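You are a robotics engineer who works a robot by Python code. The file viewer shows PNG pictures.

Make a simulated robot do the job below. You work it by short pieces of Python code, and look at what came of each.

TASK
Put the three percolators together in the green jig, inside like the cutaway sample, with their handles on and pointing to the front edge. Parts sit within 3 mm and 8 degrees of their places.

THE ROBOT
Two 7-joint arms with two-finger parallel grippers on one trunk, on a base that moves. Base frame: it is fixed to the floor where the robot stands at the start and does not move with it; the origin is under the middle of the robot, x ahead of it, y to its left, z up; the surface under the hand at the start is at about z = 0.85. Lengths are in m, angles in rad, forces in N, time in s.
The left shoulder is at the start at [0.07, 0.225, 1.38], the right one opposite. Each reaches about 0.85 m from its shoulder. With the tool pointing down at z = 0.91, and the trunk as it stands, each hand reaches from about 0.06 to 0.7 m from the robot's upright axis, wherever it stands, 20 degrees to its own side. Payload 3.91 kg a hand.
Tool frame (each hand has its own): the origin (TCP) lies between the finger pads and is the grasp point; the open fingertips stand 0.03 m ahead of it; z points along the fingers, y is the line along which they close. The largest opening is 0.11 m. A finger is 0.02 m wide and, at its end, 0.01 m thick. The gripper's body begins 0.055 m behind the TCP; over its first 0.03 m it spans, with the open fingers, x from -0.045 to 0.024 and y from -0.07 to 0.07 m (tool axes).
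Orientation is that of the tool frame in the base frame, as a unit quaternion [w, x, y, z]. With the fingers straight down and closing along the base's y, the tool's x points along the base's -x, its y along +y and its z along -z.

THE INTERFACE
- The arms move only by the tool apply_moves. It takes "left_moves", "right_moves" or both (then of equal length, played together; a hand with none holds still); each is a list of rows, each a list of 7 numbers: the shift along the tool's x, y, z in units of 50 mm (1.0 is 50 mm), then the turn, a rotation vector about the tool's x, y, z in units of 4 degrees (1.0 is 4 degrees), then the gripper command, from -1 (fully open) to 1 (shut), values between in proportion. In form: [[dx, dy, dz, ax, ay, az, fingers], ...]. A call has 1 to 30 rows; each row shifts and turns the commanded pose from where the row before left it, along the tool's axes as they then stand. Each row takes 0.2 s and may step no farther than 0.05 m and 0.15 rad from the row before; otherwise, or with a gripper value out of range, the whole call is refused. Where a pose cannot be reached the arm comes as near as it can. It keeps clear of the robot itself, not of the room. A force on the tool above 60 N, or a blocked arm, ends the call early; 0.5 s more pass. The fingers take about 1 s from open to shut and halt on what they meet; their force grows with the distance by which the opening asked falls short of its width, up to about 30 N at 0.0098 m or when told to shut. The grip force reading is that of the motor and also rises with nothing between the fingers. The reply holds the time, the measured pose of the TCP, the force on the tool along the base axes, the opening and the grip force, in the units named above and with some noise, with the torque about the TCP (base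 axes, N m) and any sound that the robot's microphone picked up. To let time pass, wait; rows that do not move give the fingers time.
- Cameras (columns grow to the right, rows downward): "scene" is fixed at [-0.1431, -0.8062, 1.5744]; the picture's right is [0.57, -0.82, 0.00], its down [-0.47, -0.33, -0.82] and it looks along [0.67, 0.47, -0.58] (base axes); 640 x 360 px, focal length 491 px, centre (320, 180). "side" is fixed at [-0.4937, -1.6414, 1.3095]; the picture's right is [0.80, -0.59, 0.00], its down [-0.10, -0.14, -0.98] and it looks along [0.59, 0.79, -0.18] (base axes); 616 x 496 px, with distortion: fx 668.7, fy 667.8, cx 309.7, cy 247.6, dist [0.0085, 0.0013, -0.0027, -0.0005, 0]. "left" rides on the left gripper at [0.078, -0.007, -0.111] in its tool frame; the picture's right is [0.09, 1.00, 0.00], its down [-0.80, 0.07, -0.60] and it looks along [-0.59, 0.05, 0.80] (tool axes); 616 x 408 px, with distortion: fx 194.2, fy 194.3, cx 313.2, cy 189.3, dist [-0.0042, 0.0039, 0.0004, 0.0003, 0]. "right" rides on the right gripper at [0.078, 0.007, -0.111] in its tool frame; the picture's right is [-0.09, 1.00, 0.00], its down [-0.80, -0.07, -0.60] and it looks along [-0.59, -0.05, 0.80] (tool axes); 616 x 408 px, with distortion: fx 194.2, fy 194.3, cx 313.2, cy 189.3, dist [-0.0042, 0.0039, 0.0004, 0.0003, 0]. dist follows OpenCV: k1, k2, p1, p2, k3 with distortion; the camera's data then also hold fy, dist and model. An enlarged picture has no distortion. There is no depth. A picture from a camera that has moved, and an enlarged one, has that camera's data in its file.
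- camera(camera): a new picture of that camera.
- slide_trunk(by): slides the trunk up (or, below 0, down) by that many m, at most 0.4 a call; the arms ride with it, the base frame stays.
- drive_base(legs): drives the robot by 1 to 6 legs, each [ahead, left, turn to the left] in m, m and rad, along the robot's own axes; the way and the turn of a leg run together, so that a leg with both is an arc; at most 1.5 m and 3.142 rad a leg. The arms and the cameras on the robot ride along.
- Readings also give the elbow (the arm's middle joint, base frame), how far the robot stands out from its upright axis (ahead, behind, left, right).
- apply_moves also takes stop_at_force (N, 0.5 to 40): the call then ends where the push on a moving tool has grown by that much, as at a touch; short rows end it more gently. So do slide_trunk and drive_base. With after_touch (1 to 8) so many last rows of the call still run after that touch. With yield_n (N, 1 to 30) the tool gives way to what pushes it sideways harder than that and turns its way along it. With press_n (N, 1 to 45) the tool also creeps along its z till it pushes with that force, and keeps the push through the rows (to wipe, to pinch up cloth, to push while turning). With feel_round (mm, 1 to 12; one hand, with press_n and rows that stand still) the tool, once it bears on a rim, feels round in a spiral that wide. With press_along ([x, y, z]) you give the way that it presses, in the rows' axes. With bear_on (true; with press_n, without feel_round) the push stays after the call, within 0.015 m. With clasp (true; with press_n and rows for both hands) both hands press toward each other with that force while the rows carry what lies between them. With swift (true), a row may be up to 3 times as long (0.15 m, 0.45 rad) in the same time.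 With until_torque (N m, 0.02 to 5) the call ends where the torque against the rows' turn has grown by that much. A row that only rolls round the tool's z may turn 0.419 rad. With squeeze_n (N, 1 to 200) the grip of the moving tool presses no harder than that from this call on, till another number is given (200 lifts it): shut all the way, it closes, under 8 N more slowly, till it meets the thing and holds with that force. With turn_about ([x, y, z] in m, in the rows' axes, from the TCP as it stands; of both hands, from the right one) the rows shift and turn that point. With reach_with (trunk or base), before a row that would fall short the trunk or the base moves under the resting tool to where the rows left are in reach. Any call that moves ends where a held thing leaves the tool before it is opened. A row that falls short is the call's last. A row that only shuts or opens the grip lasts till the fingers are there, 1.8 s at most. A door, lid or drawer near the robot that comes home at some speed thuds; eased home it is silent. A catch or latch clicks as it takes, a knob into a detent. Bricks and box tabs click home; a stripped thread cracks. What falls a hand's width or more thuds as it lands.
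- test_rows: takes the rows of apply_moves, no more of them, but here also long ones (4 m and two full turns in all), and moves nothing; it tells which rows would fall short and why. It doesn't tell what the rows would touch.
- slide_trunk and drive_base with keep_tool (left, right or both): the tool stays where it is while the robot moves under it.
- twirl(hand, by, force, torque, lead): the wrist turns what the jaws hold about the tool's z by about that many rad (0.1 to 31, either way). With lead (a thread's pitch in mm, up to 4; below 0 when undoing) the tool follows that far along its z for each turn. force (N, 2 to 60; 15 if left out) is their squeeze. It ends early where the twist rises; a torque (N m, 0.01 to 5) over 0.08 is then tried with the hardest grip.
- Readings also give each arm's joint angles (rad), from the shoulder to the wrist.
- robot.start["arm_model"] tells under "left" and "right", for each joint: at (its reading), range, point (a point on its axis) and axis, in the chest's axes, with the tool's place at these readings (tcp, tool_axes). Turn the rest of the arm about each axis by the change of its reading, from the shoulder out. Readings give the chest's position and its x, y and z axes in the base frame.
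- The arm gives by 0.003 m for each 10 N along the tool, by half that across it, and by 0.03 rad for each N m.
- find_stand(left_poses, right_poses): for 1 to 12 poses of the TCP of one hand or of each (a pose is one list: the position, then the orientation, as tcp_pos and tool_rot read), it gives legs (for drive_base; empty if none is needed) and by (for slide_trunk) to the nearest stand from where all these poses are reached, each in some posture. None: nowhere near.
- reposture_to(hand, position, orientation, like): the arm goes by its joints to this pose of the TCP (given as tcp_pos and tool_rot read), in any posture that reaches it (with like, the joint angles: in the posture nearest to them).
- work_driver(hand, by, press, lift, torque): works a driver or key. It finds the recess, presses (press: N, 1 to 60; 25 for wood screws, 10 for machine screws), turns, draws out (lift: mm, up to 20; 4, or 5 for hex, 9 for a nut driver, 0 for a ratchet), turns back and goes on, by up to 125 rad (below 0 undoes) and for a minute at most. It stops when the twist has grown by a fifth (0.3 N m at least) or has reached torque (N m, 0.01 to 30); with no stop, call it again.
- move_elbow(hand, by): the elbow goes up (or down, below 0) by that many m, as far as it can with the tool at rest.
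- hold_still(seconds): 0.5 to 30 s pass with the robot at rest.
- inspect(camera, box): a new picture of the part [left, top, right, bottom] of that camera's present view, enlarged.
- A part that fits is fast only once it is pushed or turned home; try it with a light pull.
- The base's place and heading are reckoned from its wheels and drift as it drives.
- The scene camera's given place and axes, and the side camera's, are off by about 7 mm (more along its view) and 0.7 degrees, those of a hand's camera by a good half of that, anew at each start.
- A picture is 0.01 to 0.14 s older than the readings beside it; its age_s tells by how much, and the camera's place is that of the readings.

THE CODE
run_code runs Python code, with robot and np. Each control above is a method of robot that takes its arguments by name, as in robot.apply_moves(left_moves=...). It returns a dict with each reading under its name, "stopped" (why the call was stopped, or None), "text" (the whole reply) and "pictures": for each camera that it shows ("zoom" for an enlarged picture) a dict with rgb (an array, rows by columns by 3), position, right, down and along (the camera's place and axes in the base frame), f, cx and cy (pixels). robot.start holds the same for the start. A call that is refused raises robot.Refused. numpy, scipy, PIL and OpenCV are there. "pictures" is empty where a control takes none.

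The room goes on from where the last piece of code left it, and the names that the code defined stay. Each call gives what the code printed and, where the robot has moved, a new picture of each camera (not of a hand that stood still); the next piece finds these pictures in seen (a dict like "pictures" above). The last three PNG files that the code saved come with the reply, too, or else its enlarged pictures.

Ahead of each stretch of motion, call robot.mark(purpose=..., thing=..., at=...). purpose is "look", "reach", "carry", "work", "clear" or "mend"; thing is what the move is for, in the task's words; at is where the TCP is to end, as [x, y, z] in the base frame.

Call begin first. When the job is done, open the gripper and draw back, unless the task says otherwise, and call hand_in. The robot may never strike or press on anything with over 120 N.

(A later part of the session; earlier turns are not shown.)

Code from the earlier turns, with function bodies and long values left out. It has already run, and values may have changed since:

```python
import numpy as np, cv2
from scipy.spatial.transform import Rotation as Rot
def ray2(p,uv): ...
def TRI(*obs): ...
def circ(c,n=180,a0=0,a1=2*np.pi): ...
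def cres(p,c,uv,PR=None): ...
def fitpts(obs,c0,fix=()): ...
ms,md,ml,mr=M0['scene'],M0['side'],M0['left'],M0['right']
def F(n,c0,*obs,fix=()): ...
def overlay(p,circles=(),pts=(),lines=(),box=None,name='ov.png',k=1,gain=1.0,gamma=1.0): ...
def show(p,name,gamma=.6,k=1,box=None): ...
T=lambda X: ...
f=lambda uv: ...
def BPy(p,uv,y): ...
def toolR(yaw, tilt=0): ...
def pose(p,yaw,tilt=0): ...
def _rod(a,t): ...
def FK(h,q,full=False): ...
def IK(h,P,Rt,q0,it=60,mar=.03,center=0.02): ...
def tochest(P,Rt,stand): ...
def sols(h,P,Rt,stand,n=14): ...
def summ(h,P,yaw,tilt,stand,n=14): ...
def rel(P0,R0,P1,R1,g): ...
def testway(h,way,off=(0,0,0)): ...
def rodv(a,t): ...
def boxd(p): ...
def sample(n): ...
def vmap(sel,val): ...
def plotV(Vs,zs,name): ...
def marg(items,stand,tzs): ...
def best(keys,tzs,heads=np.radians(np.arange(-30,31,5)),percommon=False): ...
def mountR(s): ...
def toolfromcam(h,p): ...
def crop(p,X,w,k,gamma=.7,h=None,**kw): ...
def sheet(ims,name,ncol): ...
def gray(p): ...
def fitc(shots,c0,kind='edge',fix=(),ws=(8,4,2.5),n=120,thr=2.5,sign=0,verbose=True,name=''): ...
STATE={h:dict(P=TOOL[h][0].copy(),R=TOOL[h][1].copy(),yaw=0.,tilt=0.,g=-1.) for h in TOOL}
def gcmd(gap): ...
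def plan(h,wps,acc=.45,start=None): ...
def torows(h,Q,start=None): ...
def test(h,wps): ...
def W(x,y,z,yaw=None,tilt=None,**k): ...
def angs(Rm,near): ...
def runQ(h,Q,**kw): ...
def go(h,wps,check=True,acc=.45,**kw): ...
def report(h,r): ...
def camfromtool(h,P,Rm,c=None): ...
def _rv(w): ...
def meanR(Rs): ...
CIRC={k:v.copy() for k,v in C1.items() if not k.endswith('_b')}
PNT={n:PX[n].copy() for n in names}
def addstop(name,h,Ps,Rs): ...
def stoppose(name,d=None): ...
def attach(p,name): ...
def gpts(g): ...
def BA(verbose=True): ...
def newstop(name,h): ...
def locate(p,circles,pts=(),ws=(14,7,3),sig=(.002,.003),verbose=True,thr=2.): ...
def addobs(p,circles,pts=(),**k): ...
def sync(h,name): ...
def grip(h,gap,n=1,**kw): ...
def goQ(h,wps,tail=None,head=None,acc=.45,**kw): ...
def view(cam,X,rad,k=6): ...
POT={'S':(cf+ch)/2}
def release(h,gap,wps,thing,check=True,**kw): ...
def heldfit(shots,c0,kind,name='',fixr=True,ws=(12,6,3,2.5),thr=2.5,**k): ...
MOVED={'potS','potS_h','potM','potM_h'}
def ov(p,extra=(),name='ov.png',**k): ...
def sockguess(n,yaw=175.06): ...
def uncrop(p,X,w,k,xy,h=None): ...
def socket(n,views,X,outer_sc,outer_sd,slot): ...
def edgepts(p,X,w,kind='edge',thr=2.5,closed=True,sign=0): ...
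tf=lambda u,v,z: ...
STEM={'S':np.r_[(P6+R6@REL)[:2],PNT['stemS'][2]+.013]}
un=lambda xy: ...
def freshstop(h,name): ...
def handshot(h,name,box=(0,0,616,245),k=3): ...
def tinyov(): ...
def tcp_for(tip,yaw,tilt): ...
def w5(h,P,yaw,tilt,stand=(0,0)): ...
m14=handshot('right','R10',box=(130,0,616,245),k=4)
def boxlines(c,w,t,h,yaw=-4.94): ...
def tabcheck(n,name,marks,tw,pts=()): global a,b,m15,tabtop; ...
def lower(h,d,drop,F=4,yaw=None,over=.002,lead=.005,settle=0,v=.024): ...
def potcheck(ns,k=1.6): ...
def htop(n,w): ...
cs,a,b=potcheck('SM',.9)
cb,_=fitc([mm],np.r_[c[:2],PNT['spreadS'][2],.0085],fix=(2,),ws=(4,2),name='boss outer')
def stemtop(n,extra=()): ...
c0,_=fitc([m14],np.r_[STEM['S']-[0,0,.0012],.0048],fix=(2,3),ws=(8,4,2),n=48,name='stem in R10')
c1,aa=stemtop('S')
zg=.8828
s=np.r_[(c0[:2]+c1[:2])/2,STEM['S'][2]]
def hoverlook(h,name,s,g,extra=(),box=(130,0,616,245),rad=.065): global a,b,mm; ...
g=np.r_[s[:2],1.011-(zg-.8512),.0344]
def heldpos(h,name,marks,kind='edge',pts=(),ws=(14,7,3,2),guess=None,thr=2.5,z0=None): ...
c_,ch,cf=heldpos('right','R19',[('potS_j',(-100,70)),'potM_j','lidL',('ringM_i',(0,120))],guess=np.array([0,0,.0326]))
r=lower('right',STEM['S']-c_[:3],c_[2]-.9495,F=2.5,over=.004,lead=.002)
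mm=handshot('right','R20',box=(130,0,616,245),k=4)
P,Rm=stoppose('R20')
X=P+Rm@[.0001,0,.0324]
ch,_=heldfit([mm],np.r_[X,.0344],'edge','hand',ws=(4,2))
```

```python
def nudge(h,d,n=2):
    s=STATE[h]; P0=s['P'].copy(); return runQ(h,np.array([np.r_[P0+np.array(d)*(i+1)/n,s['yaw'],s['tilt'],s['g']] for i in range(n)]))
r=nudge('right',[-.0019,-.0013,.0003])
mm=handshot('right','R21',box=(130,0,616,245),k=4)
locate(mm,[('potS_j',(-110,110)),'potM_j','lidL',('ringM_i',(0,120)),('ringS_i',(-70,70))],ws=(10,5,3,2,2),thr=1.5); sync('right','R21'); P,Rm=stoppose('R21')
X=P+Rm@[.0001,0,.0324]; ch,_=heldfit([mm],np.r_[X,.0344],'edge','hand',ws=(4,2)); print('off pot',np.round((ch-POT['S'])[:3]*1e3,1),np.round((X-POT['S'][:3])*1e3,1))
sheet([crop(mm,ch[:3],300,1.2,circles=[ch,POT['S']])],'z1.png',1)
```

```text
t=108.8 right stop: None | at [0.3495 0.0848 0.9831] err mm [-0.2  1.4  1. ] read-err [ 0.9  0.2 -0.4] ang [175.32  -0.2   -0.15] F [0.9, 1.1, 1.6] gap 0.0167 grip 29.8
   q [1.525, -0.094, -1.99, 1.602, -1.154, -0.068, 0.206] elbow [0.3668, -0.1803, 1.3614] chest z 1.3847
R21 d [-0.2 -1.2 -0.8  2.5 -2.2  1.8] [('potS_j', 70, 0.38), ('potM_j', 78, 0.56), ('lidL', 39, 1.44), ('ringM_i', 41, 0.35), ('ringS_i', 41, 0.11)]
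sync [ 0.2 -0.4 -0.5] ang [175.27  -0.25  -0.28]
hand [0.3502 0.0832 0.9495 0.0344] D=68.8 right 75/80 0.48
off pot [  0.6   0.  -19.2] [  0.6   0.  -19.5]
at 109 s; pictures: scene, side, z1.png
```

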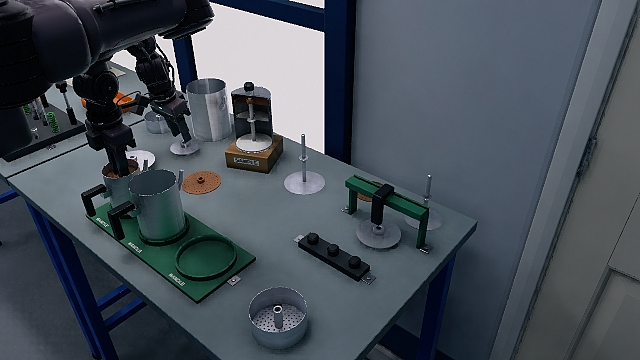

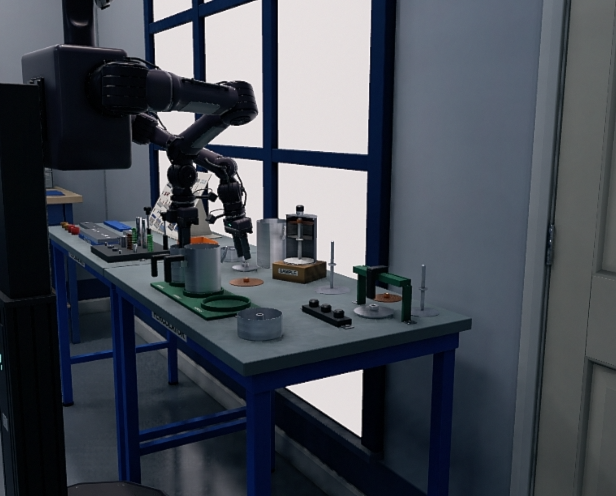

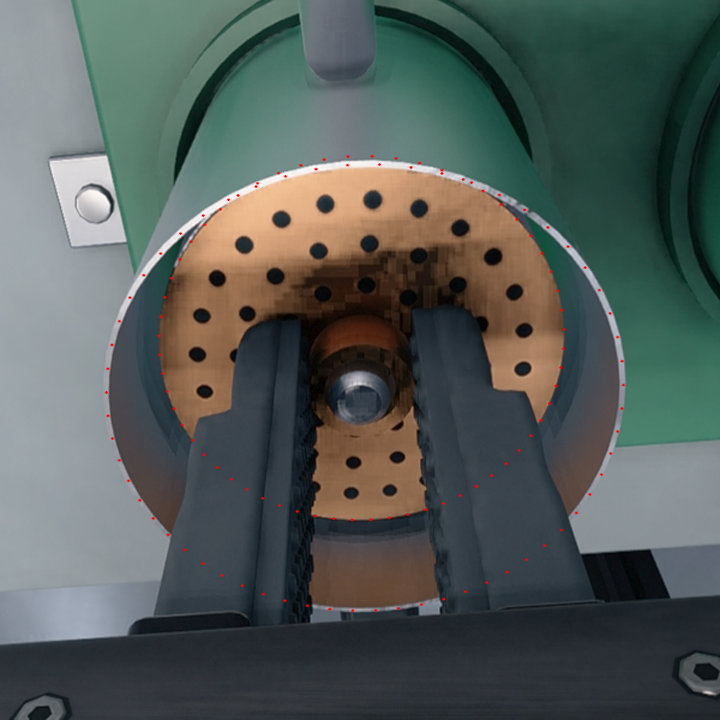

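```python
k0=CIRC['knob0']; P=STATE['right']['P']
r=release('right',.028,[W(P[0],P[1],1.045,r=.025,v=.12),W(.42,-.13,1.05,r=.08),W(k0[0],k0[1],.99,gap=.04,r=.05),W(k0[0],k0[1],.925,v=.12)],'small percolator spreader')
a=view('scene',POT['S'][:3],.05)
cs_,_=fitc([(a,(-50,110))],np.r_[POT['S'][:2],.9492,.0344],fix=(2,3),ws=(5,2),name='spreader',thr=1.5); c1,_=stemtop('S')
mm=handshot('left','L6',box=(0,0,616,245),k=3); locate(mm,['lidS','spreadL','lidL','baskM'],ws=(10,5,3,2),sig=(.003,.003)); sync('left','L6')
cb,_=fitc([mm],np.r_[CIRC['lidS'][:2],PNT['lidS'][2],.012],fix=(2,),ws=(4,2),name='boss outer',thr=1.5); ci,_=fitc([mm],np.r_[cb[:3],.006],fix=(2,),ws=(3,2),name='boss inner')
sheet([overlay(a,[cs_,c1],name=None,k=1.6,gamma=.7),crop(mm,cb[:3],160,1.6,circles=[cb,ci,CIRC['lidS']])],'z1.png',2)
```

```text
rows 17
t=113.1 right stop: None | at [ 0.4871 -0.3444  0.9254] err mm [-1.2  0.4  0.4] read-err [-0.   1.5  0.8] ang [175.16  -0.14   0.27] F [0.3, 0.5, -0.8] gap 0.0424 grip 0.0
   q [1.51, 0.878, -2.155, 1.438, -0.937, 0.033, -0.899] elbow [0.2729, -0.4414, 1.3608] chest z 1.3831
spreader [0.3499 0.083  0.9492 0.0344] D=68.8 scene 43/44 0.16
stem S [0.3506 0.0842 0.9617 0.0048] D=9.6 scene 46/47 0.53
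   off pot [1.1 1.1]
L6 d [-1.1 -0.  -0.3  0.5 -0.1  0.9] [('lidS', 101, 1.06), ('spreadL', 63, 0.18), ('lidL', 37, 0.93), ('baskM', 80, 0.31)]
sync [-2.3 -0.1 -2.1] ang [355.02  12.15  -0.07]
boss outer [0.6128 0.1877 0.8712 0.0116] D=23.1 left 120/120 0.12
boss inner [0.6121 0.1877 0.8712 0.0061] D=12.3 left 114/114 0.43
at 113 s; pictures: scene, right, side, z1.png
```

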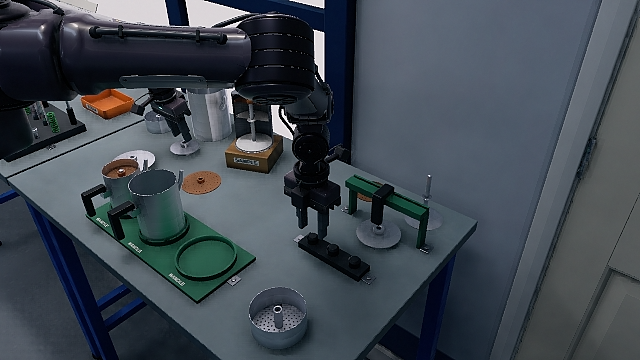

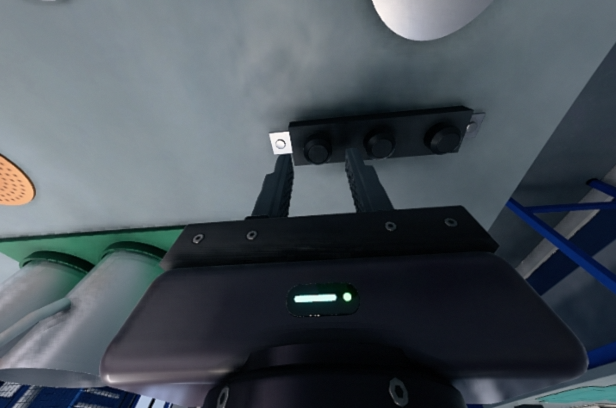

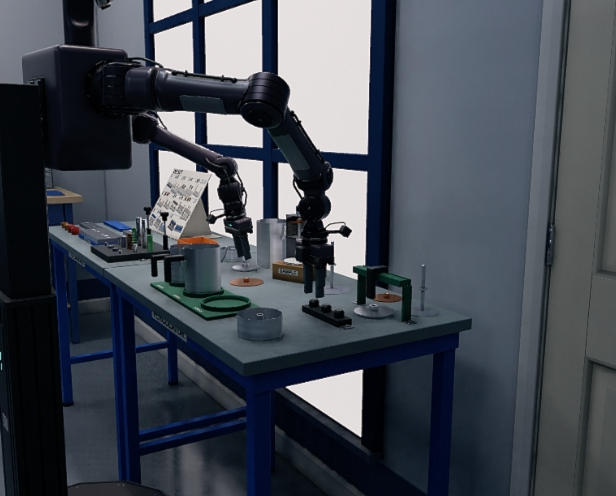

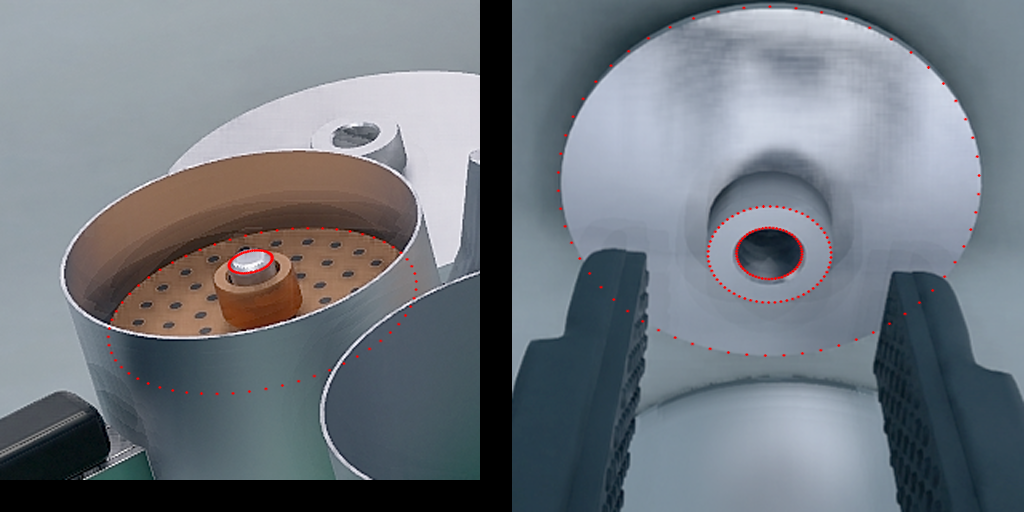

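```python
cl=CIRC['lidS'].copy(); cl[:2]=(cb[:2]+ci[:2]+cl[:2])/3
tL=tcp_for([cl[0],cl[1],.8637],355,12)
robot.mark(purpose='reach',thing='small percolator lid',at=list(map(float,tL)))
r=goQ('left',[W(tL[0],tL[1],tL[2]+.013,v=.04,r=.004),W(*tL,v=.04,gap=.036)],tail='shut')
assert .020<r['left_finger_gap']<.026
MOVED.add('lidS'); LREL=toolR(355,12).T@(cl[:3]-tL)
g=np.r_[POT['S'][:2],.9855,.041]; hv=g[:3]-toolR(280,12)@LREL
robot.mark(purpose='carry',thing='small percolator lid',at=list(map(float,hv-[0,0,.015])))
r=go('left',[W(tL[0]-.004,tL[1],.97,r=.05),W(.47,.15,1.05,315,r=.06),W(hv[0],hv[1],1.05,280,r=.02),W(*hv,v=.08)])
hoverlook('left','L7',POT['S'],g,[POT['S']],box=(100,0,580,245))
```

```text
rows 5
t=114.9 left stop: None | at [0.6071 0.1872 0.8934] err mm [ 0.9 -0.9  0.4] read-err [2.5 0.8 0.1] ang [354.88  12.33   0.03] F [0.2, 0.3, 0.4] gap 0.0233 grip 30.3
   q [1.246, 0.426, -1.829, 0.988, -0.888, -0.143, 2.058] elbow [0.3366, 0.331, 1.2896] chest z 1.3831
rows 14
t=118.3 left stop: None | at [0.3484 0.0886 1.0204] err mm [-0.1 -0.7 -0.6] read-err [-1.   0.9 -1.8] ang [279.94  11.84   0.28] F [-0.3, -0.9, -0.9] gap 0.0233 grip 30.3
   q [1.485, 0.764, -1.866, 2.171, -1.093, -0.251, 1.504] elbow [0.2963, 0.4173, 1.3527] chest z 1.3802
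at 118 s; pictures: scene, right, left, side, ov.png, z1.png
```

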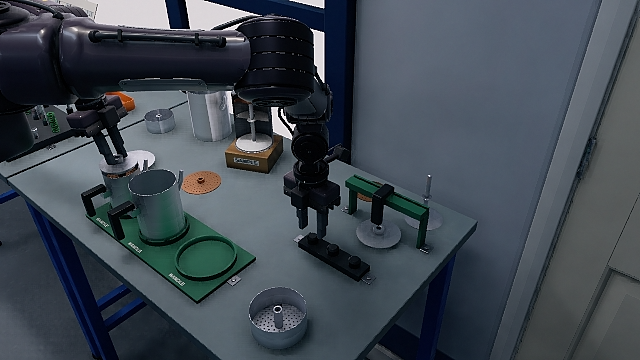

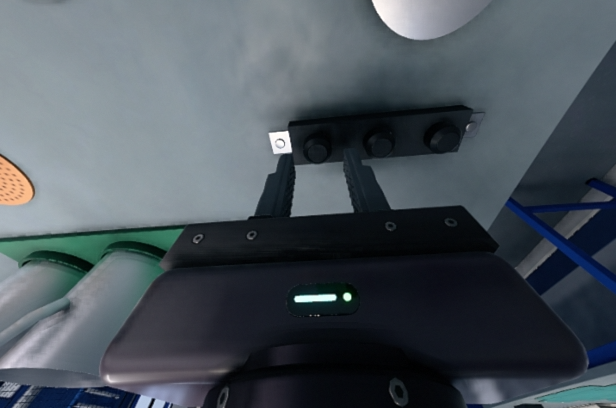

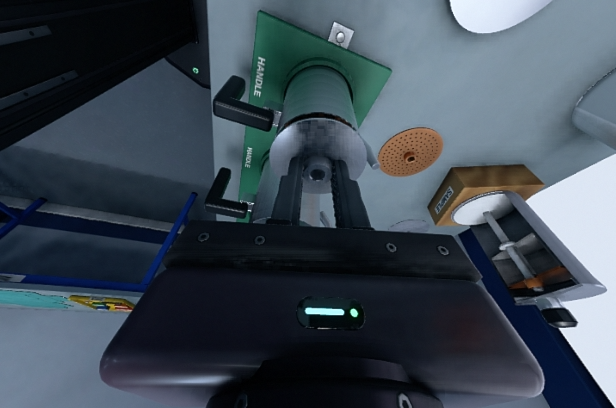

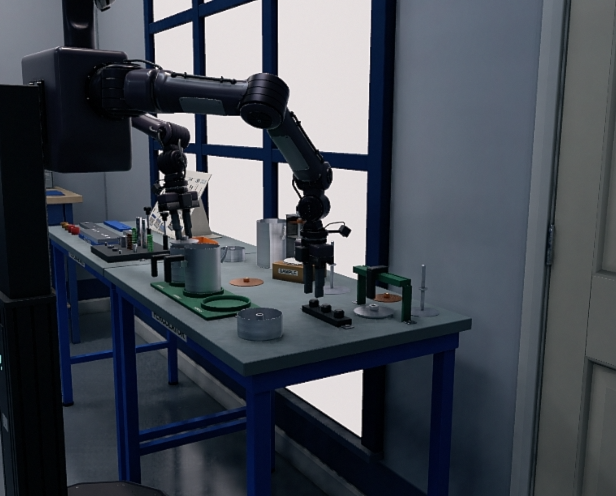

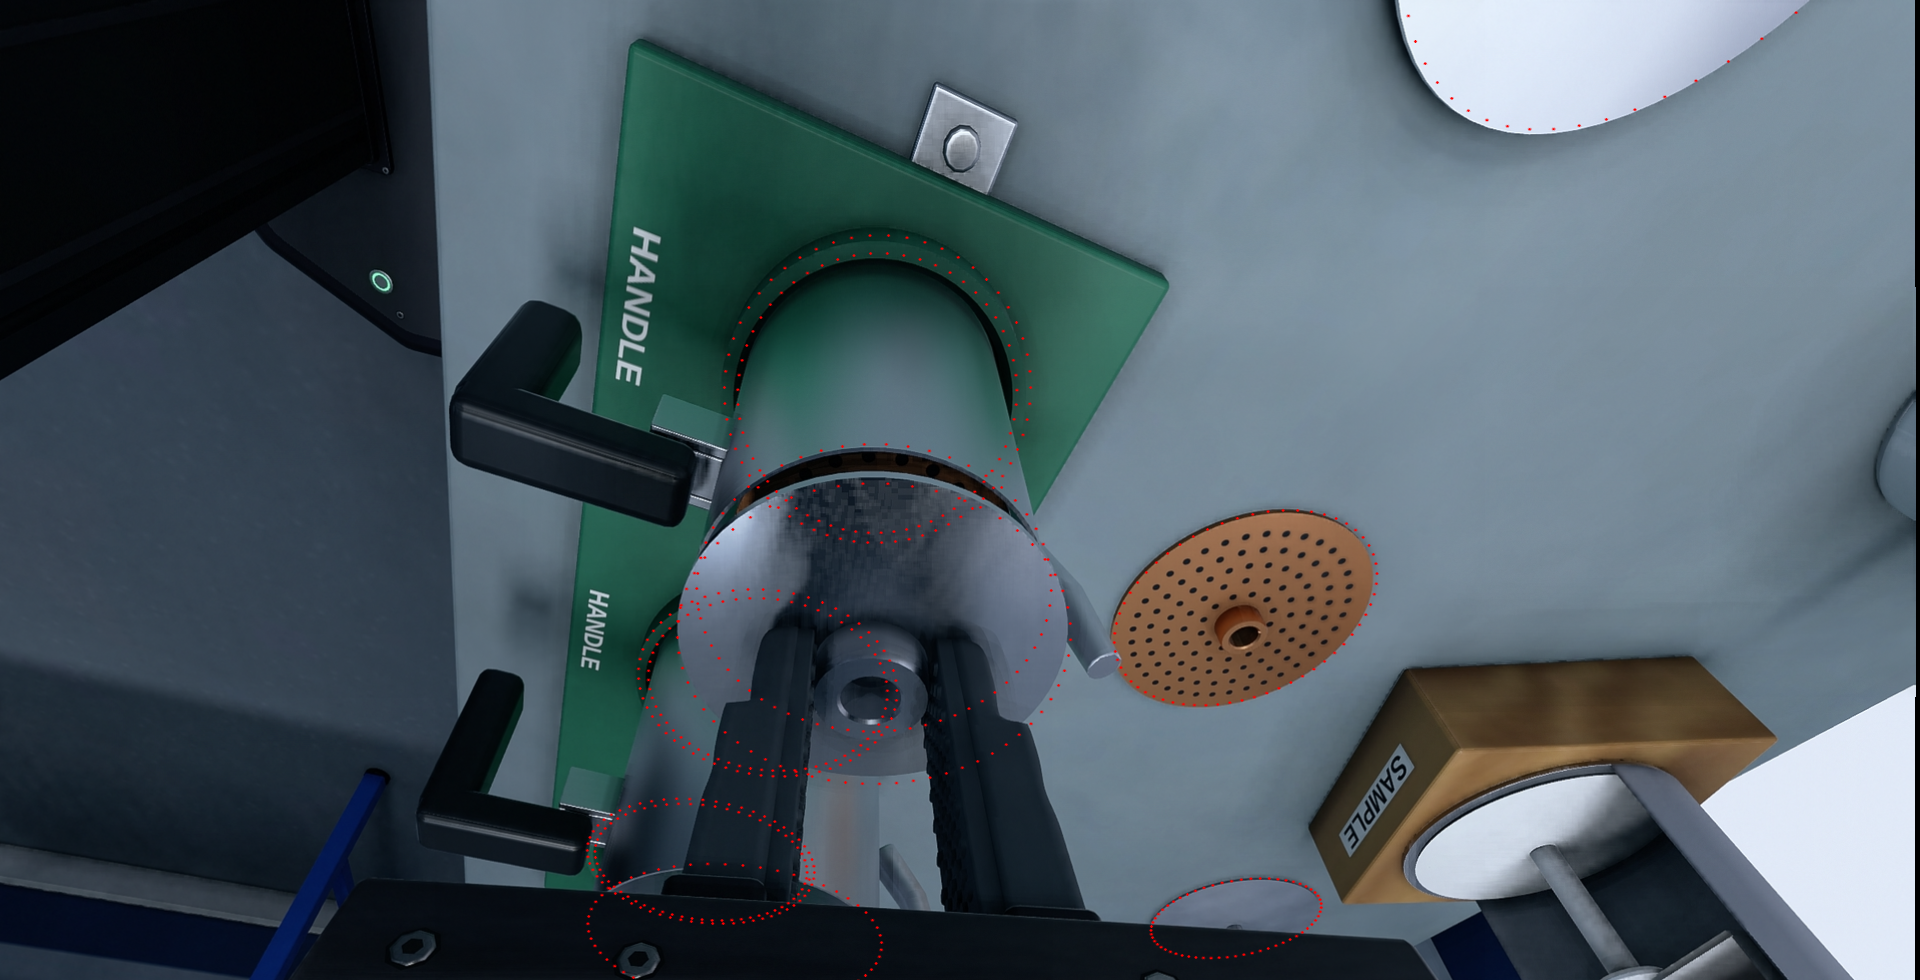

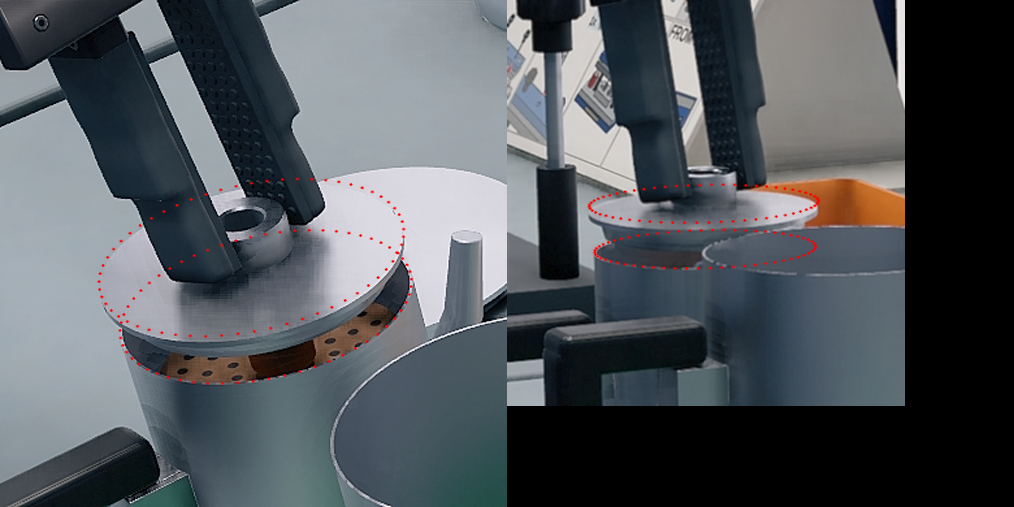

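```python
c_,ch,cf=heldpos('left','L7',['spreadL',('potS_j',(40,160)),('ringS_i',(20,170)),'lidL'],pts=[('scrJL',(961,150))],guess=LREL,ws=(5,3,2),thr=1.5)
cb,_=fitc([mm,a],np.r_[c_[:2],c_[2]+.0137,.0116],fix=(3,),ws=(4,2),name='boss',thr=1.5)
assert np.abs(ch-cf)[:2].max()<.0013 and np.abs(cb-c_)[:2].max()<.0013
c_[:2]=(c_[:2]+cb[:2])/2
r=lower('left',POT['S'][:3]-c_[:3],c_[2]-(POT['S'][2]+.002),F=4,over=.003,lead=.001)
a=view('scene',POT['S'][:3],.06); b=view('side',POT['S'][:3],.06)
cf,_=heldfit([a,b],np.r_[POT['S'][:2],POT['S'][2]+.002,.041],'edge','lid now',ws=(4,2),thr=1.5)
sheet([overlay(x,[cf],name=None,gamma=.7,k=1.8) for x in (a,b)],'z2.png',2)
```

```text
L7 d [ 1.   1.   0.2  2.9  1.  -0.9] [('spreadL', 116, 0.12), ('potS_j', 17, 0.6), ('ringS_i', 50, 0.44), ('lidL', 36, 0.82)]
sync [ 0.4  1.1 -1. ] ang [279.97  11.74   0.15]
hand [0.3501 0.0841 0.9836 0.041 ] D=82.0 left 77/93 0.54
fixed [0.3499 0.0848 0.9828 0.041 ] D=82.0 scene 92/95 0.57|side 109/113 0.65
all [0.3499 0.0847 0.9828 0.041 ] D=82.0 left 62/88 0.62|scene 93/95 0.57|side 109/112 0.63
in tool [ 0.002  -0.0001  0.0375]
boss [0.3499 0.0842 0.9971 0.0116] D=23.2 left 72/87 0.79|scene 77/78 0.70
shift mm [-0.4 -1.3  0. ] drop 12.2 rows 4
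t=119.9 left stop: stopped in row 4 (left hand): the force on the tool changed by as much as was asked; the commanded pose now lies on the row's line, as far along as the tool got | at [0.3472 0.0866 1.0071] err mm [-1.4 -2.4  2.3] read-err [-0.7 -0.8  2. ] ang [280.02  12.24   0.26] F [0.2, 0.4, -0.9] gap 0.0233 grip 30.3
   q [1.452, 0.757, -1.88, 2.15, -1.063, -0.281, 1.478] elbow [0.3, 0.4176, 1.3464] chest z 1.3802
    ["stopped in row 4 (left hand): the force on the tool changed by as much as was asked; the commanded pose now lies on the row's line, as far along as the tool got"]
lid now [0.3491 0.082  0.9705 0.041 ] D=82.0 scene 94/100 0.35|side 67/74 0.56
at 120 s; pictures: scene, left, side, z1.png, z2.png
```

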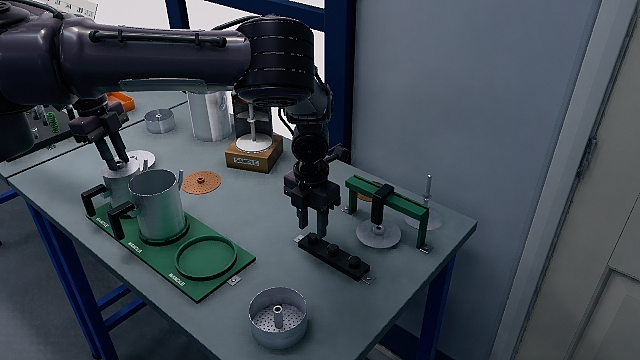

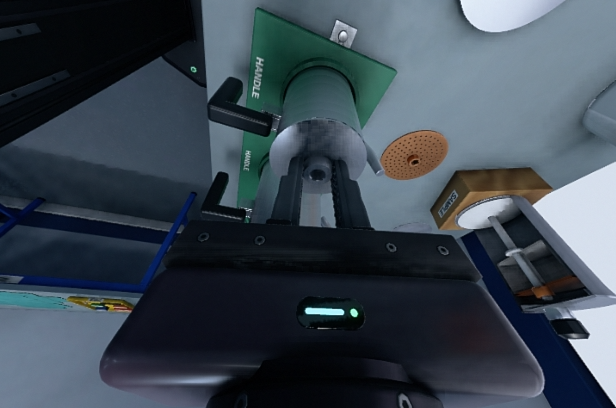

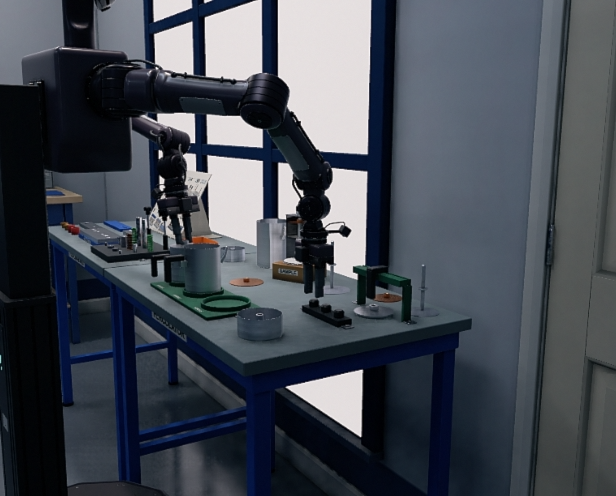

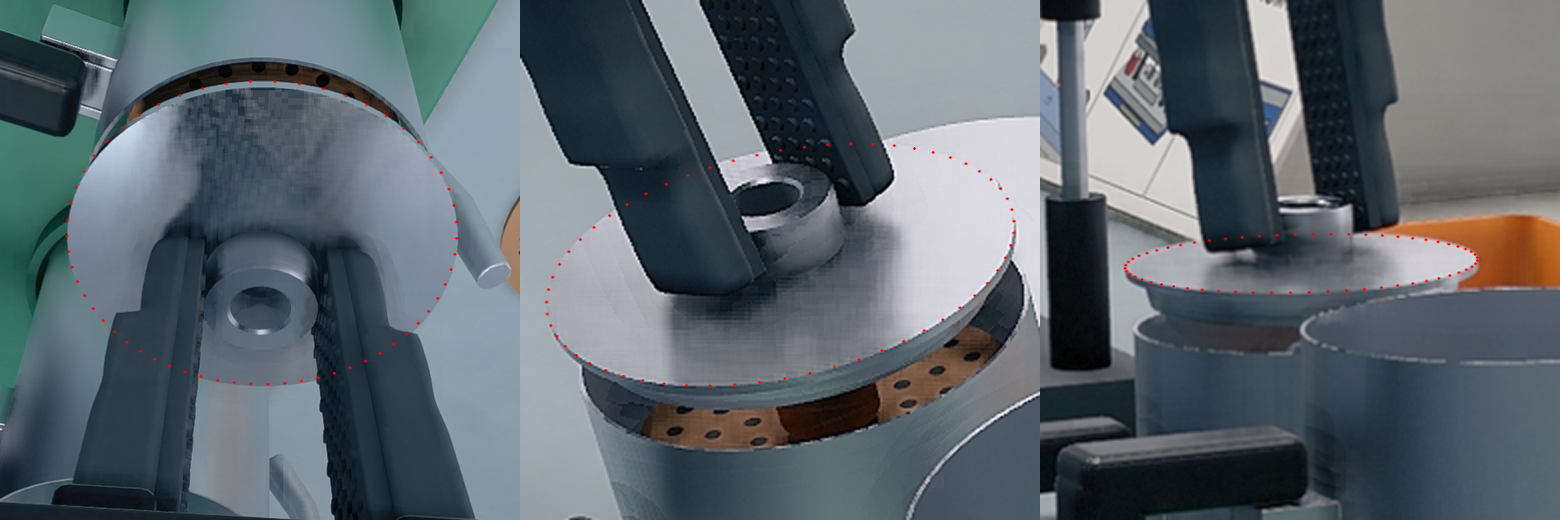

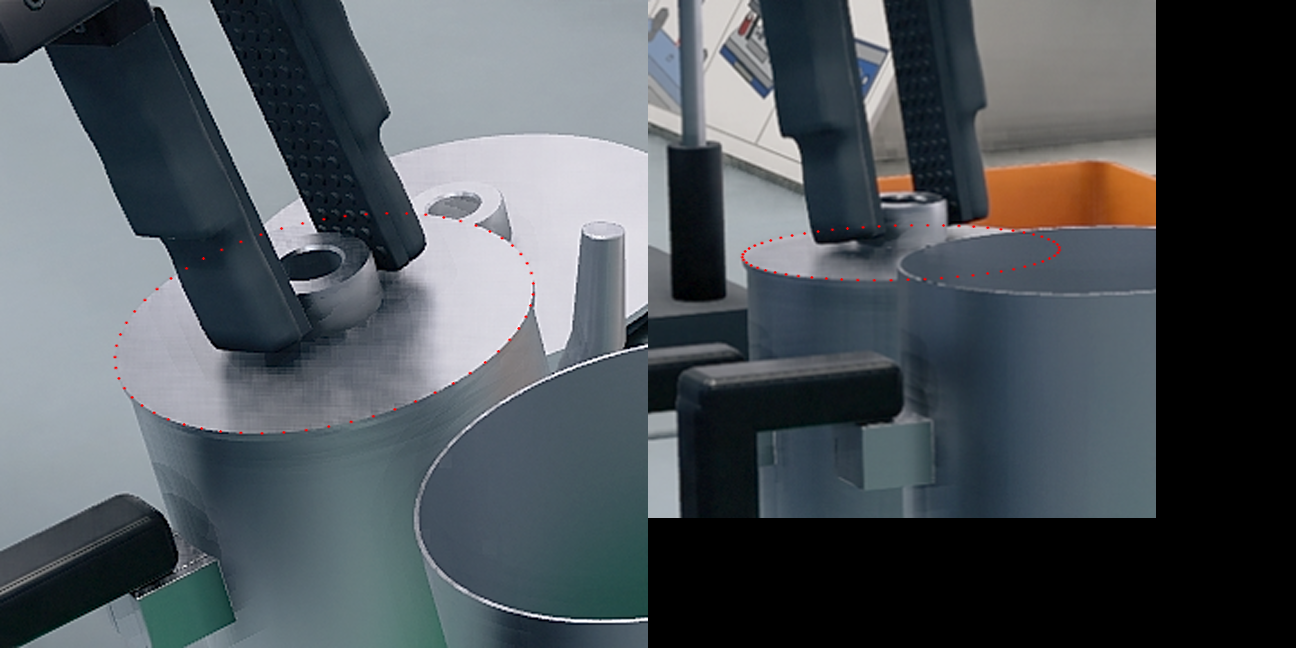

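```python
def vline(*obs):
    A=np.zeros((2,2));b_=np.zeros(2)
    for p,uv in obs:
        P,d=ray2(p,uv); d=d[0,:2]/np.linalg.norm(d[0,:2]); M=np.eye(2)-np.outer(d,d); A+=M; b_+=M@P[:2]
    X=np.r_[np.linalg.solve(A,b_),0]; return X,T(X)
print('post left edge',vline((ms,(1622,300)),(md,(1329,200)))); print('post right/wall',vline((ms,(1762,300)),(md,(1449,200))))
print('table back',T(PNT['tabBR']))
print('sample knob top',TRI((md,(999,53)),(dict(ms),(1250,100))), 'stem foot',TRI((ms,(1270,378)),(md,(998,327))))
Xs=TRI((ms,(1270,378)),(md,(998,327)))[0]; P_,d_=ray2(md,(999,50)); print('knob z',P_[2]+d_[0,2]*np.linalg.norm(Xs[:2]-P_[:2])/np.linalg.norm(d_[0,:2]))
DRV=np.array([.06,-.14,0]); pL=CIRC['potL']; spL=np.degrees(np.arctan2(*(PNT['spoutL'][:2]-pL[:2])[::-1]))%360; print(pL,spL)
PA=214.; pin=pL[:3]+Rot.from_euler('z',PA,degrees=True).apply([.0555,0,0]); print(pin,w5('left',pin-[0,0,.012],124,0,DRV))
STATE['left']['P']=cf[:3]-toolR(280,12)@np.array([.002,0,.0375]); P=STATE['left']['P']; wp=pin-DRV
r=release('left',.038,[W(P[0],P[1]+.003,1.06,r=.03,v=.12),W(.5,.22,1.08,200,4,gap=.03,r=.07),W(wp[0],wp[1],1.06,124,0)],'small percolator lid')
```

```text
post left edge (array([ 0.8497, -0.1268,  0.    ]), array([ 0.8575, -0.0517,  0.    ]))
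post right/wall (array([ 0.8814, -0.1981,  0.    ]), array([ 0.8954, -0.1199,  0.    ]))
table back [ 0.8247 -0.5342  0.8475]
sample knob top (array([ 0.6779, -0.0226,  1.0729]), array([0.3, 0.3])) stem foot (array([ 0.6917, -0.0044,  0.9018]), array([0.7, 0.7]))
knob z 1.071821227671142
[0.7274 0.1941 0.997  0.0566] 263.4937133131093
[0.6814 0.1631 0.997 ] 0.5718444358561203
rows 25
t=126.3 left stop: None | at [0.6203 0.3026 1.0615] err mm [-1.1 -0.5  1.5] read-err [0.3 1.3 0.2] ang [123.9   -0.07  -0.08] F [0.2, -0.8, 0.4] gap 0.03 grip 0.1
   q [1.765, 0.496, -2.248, 1.002, -1.145, 0.449, -2.0] elbow [0.337, 0.3523, 1.4165] chest z 1.3777
at 126 s; pictures: scene, left, side
```

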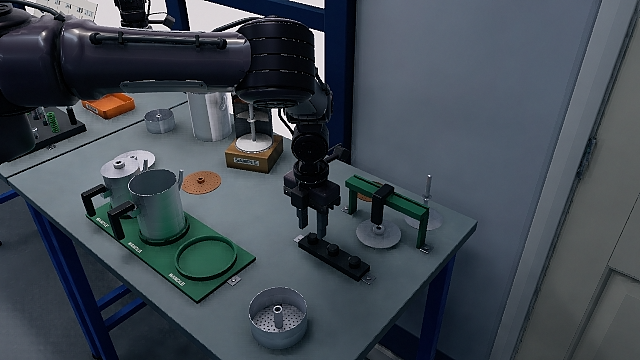

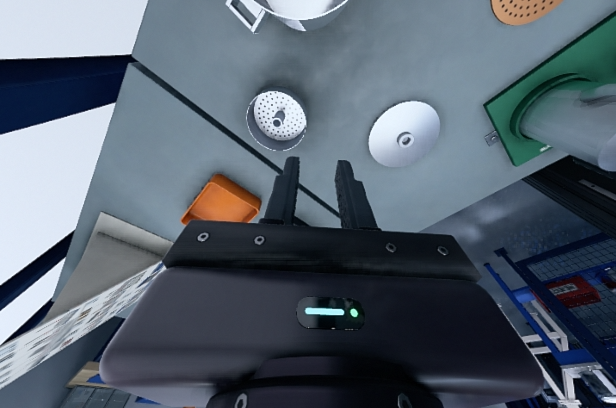

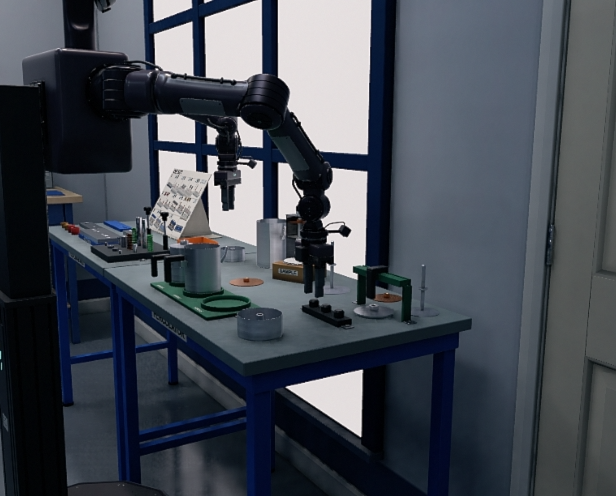

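```python
def bosspos(n,z0):
    X=np.r_[POT[n][:2],z0]; a=view('scene',X,.06); b=view('side',X,.06)
    ce,_=fitc([a,b],np.r_[X,POT[n][3]+.0014],fix=(3,),ws=(5,3,2),name='lid edge',thr=1.5)
    cb,_=fitc([a,b],np.r_[ce[:2],ce[2]+.0137,.0116],fix=(3,),ws=(3,2),name='boss',thr=1.5,n=60); ci,_=fitc([a],np.r_[cb[:3],.0061],fix=(2,3),ws=(3,2),name='hole',thr=1.5,n=60)
    sheet([crop(x,cb[:3],140,2.5,circles=[ce,cb,ci],h=100) for x in (a,b)],'z2.png',2); return ce,cb,ci
ce,cb,ci=bosspos('S',.9705); LID={'S':ce}; BOSS={'S':np.r_[(ce[:2]+cb[:2])/2,ce[2]+.0137]}
mm=handshot('right','R22',box=(0,0,560,245),k=3); locate(mm,['knob0','knob1','knob2','lidM',('spreadL',(180,330))],[('scrKL',(841,432))],ws=(8,4,2),thr=1.); sync('right','R22')
kt,_=fitc([mm],CIRC['knob0'],fix=(2,3),ws=(3,2),name='knob0',thr=1.); sheet([crop(mm,kt[:3],200,2,circles=[kt,CIRC['knob1']],pts=[PNT['scrKL']],gamma=.5,h=90)],'z1.png',1)
```

```text
lid edge [0.349  0.0829 0.9703 0.041 ] D=81.9 scene 117/117 0.28|side 74/81 0.39
boss [0.349  0.0831 0.9841 0.0116] D=23.2 scene 46/46 0.48|side 57/57 0.39
hole [0.3486 0.0822 0.9841 0.0061] D=12.2 scene 60/60 0.30
R22 d [ 0.3 -0.1  0.2  0.2 -0.7 -1.1] [('knob0', 120, 0.92), ('knob1', 120, 0.96), ('knob2', 119, 0.52), ('lidM', 36, 0.15), ('spreadL', 34, 0.17)]
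sync [-1.1 -0.5  0.8] ang [175.05  -0.07   0.16]
knob0 [ 0.4882 -0.3448  0.8828  0.0085] D=17.1 right 112/120 0.80
at 126 s; pictures: z2.png, z1.png
```

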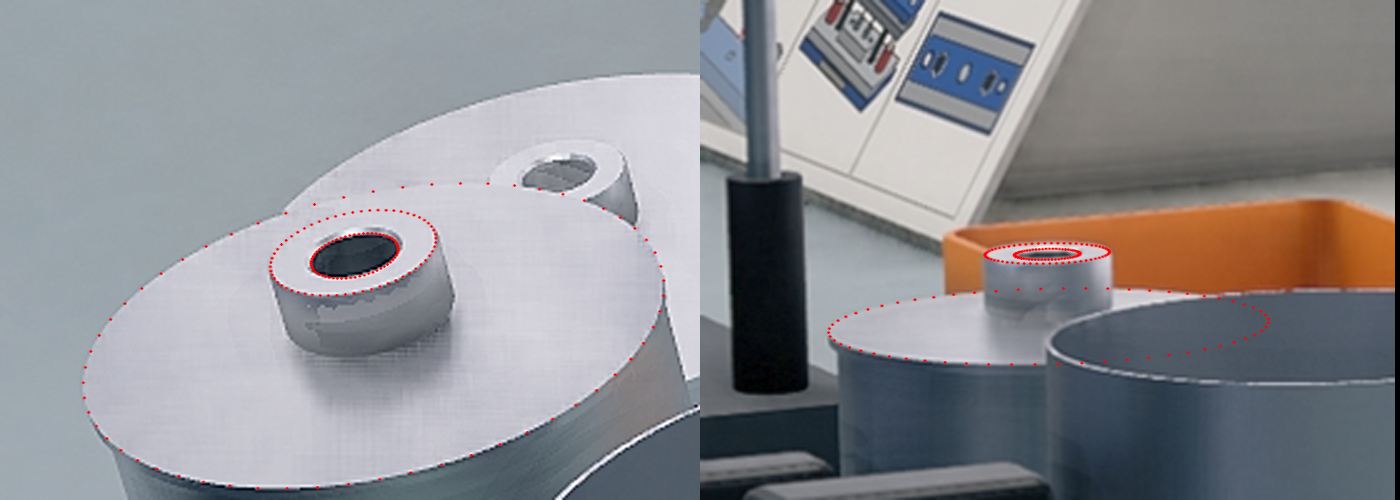

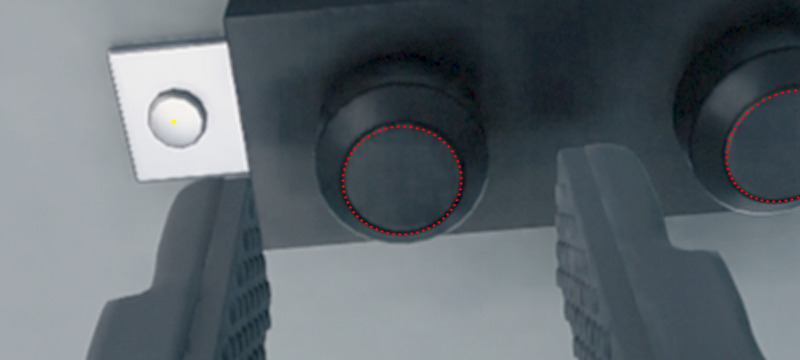

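```python
zk=.8978
def knobpick(kt,n,via):
    robot.mark(purpose='reach',thing='lid knob',at=[float(kt[0]),float(kt[1]),zk])
    r=goQ('right',[W(kt[0],kt[1],zk+.017,v=.05,r=.004),W(kt[0],kt[1],zk,v=.05,gap=.037)],tail='shut')
    assert .022<r['right_finger_gap']<.029
    B=BOSS[n]; zh=B[2]+zk-.8645; robot.mark(purpose='carry',thing='lid knob',at=[float(B[0]),float(B[1]),float(zh)])
    return go('right',[W(kt[0],kt[1],zk+.075,v=.1,r=.045)]+via+[W(B[0],B[1],zh+.043,r=.02),W(B[0],B[1],zh+.021,v=.08)])
r=knobpick(kt,'S',[W(.42,-.14,1.06,r=.07)]); MOVED.add('knob0')
mm=handshot('right','R23',box=(130,0,616,245),k=4)
B=BOSS['S']; a=view('scene',B+[0,0,.015],.035); b=view('side',B+[0,0,.015],.035)
ov(mm,[LID['S']],gamma=.6,box=[300,100,1500,900]); sheet([crop(x,B+[0,0,.015],70,6,gamma=.55) for x in (a,b)],'z1.png',2)
```

```text
rows 4
t=127.8 right stop: None | at [ 0.4871 -0.3444  0.8987] err mm [-1.1  0.4  0.9] read-err [-1.   0.9  0. ] ang [175.04   0.27   0.21] F [0.6, 0.5, 1.0] gap 0.0244 grip 30.0
   q [1.456, 0.846, -2.152, 1.382, -0.902, 0.038, -0.909] elbow [0.277, -0.4386, 1.3445] chest z 1.3777
rows 16
t=131.4 right stop: None | at [0.3503 0.087  1.0379] err mm [ 1.3  4.  -0.4] read-err [ 1.1  3.8 -3.2] ang [175.06   0.16   0.25] F [0.6, -0.4, -0.7] gap 0.0244 grip 30.2
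   q [1.684, -0.094, -1.943, 1.688, -1.18, 0.066, 0.291] elbow [0.3661, -0.1787, 1.4115] chest z 1.3844
at 131 s; pictures: scene, right, side, ov.png, z1.png
```

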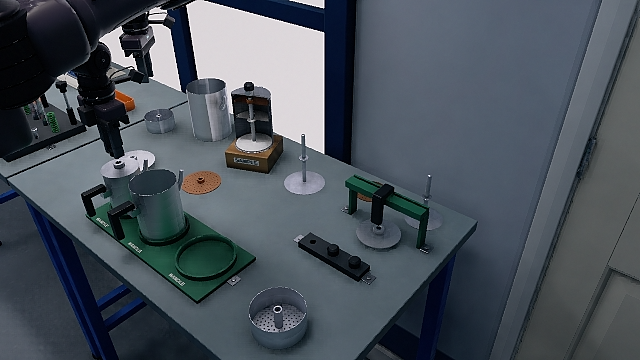

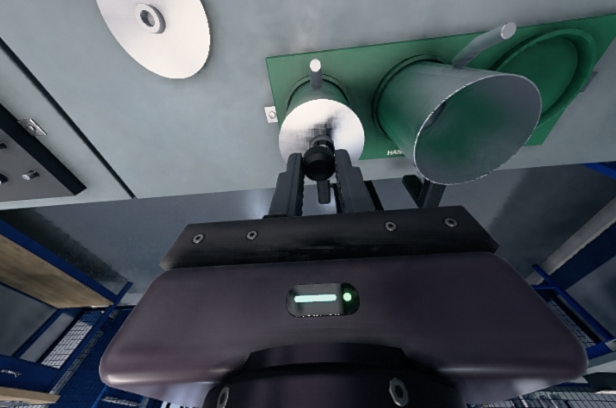

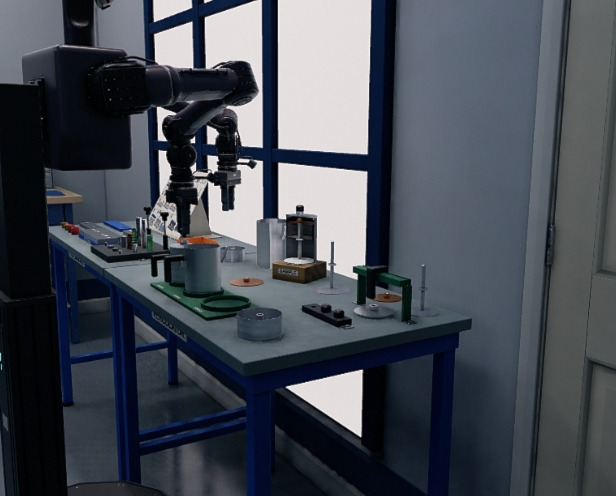

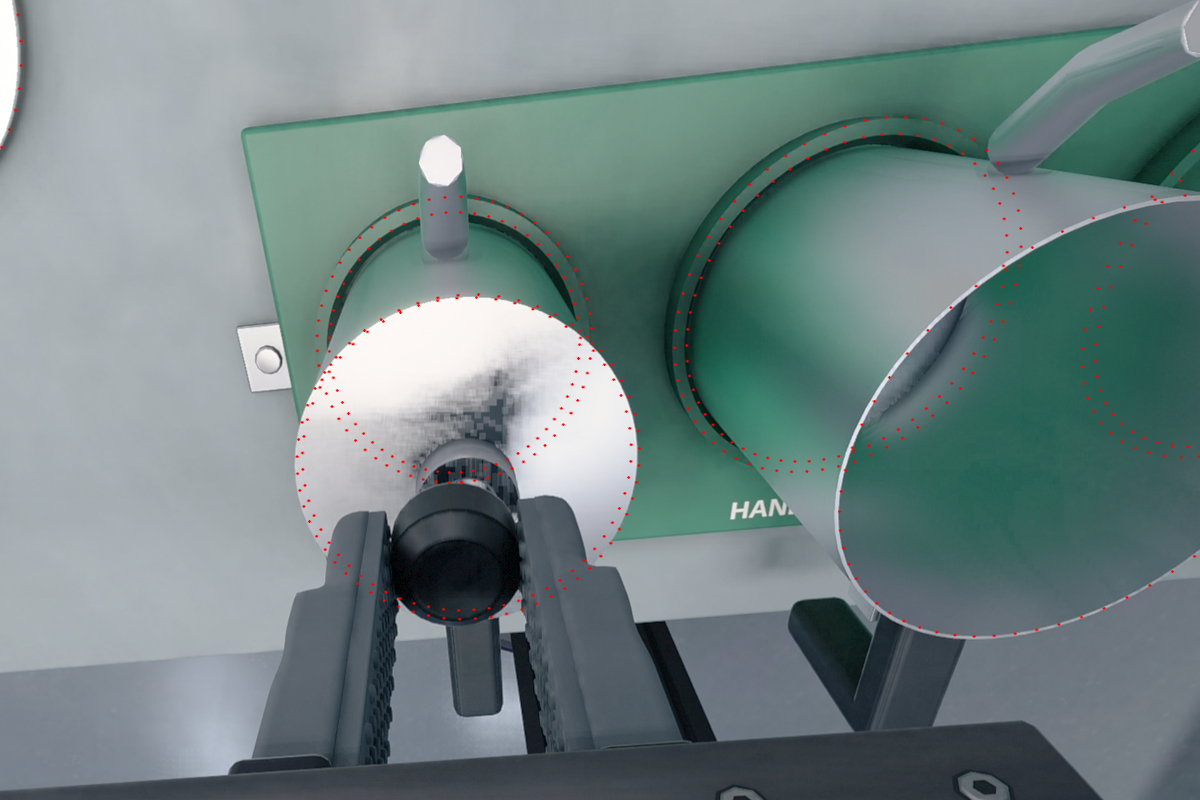

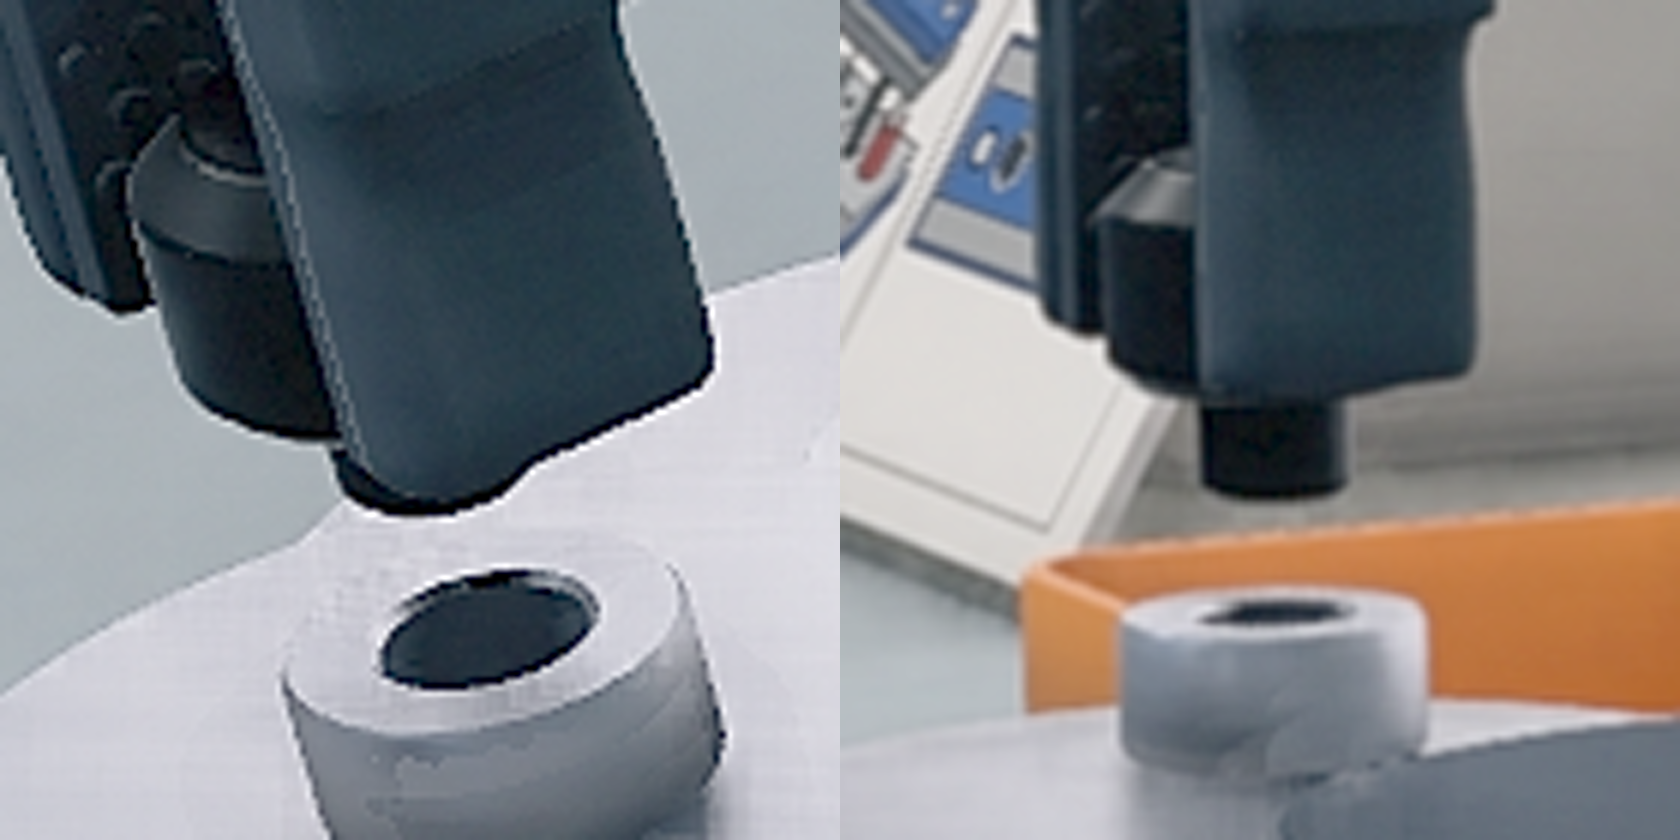

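```python
CIRC['lidS_j']=LID['S'].copy(); MOVED.add('potS_j')
def pegfit(name,B,marks,pts=(),kx=.001):
    locate(mm,marks,pts,ws=(8,4,2.5,2),thr=1.5); sync('right',name); P,Rm=stoppose(name)
    kn,_=fitc([(mm,(-50,50)),(mm,(130,220))],np.r_[P+Rm@[kx,0,.0205],.0125],fix=(2,3),ws=(6,3,2),name='knob shoulder',thr=1.,n=90)
    g0=np.r_[P+Rm@[kx,0,.0435],.0055]
    pg,_=fitc([(a,(130,300)),(b,(150,320))],g0,fix=(3,),ws=(4,2.5,2),name='peg',n=48,sign=1)
    print('by tool',g0[:3],'peg-boss mm',np.round((pg[:3]-B)*1e3,2),'tool',np.round((g0[:3]-B)*1e3,2),'peg in tool',Rm.T@(pg[:3]-P))
    sheet([crop(x,B+[0,0,.008],50,6,gamma=.55,circles=[pg,np.r_[B,.0116]]) for x in (a,b)]+[crop(mm,kn[:3],100,3,gamma=.5,circles=[kn])],'z1.png',3)
    return pg,g0
pg,g0=pegfit('R23',B,['lidS_j','potM_j','lidL',('ringM_i',(0,120))],[('scrJL',(568,459))])
```

```text
R23 d [ 0.4 -0.5 -0.3 -1.7  1.4  0.1] [('lidS_j', 101, 0.12), ('potM_j', 120, 0.1), ('lidL', 53, 0.12), ('ringM_i', 41, 0.09)]
sync [ 1.6  3.4 -2. ] ang [175.01   0.2    0.27]
knob shoulder [0.3514 0.0853 1.0157 0.0125] D=25.0 right 17/25 0.87|right 20/22 0.71
peg [0.3514 0.0867 0.9933 0.0055] D=11.0 scene 22/23 0.38|side 23/23 0.45
by tool [0.3515 0.0861 0.9927] peg-boss mm [2.39 3.7  9.38] tool [2.44 3.11 8.77] peg in tool [ 0.0009 -0.0006  0.0429]
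at 131 s; pictures: z1.png
```

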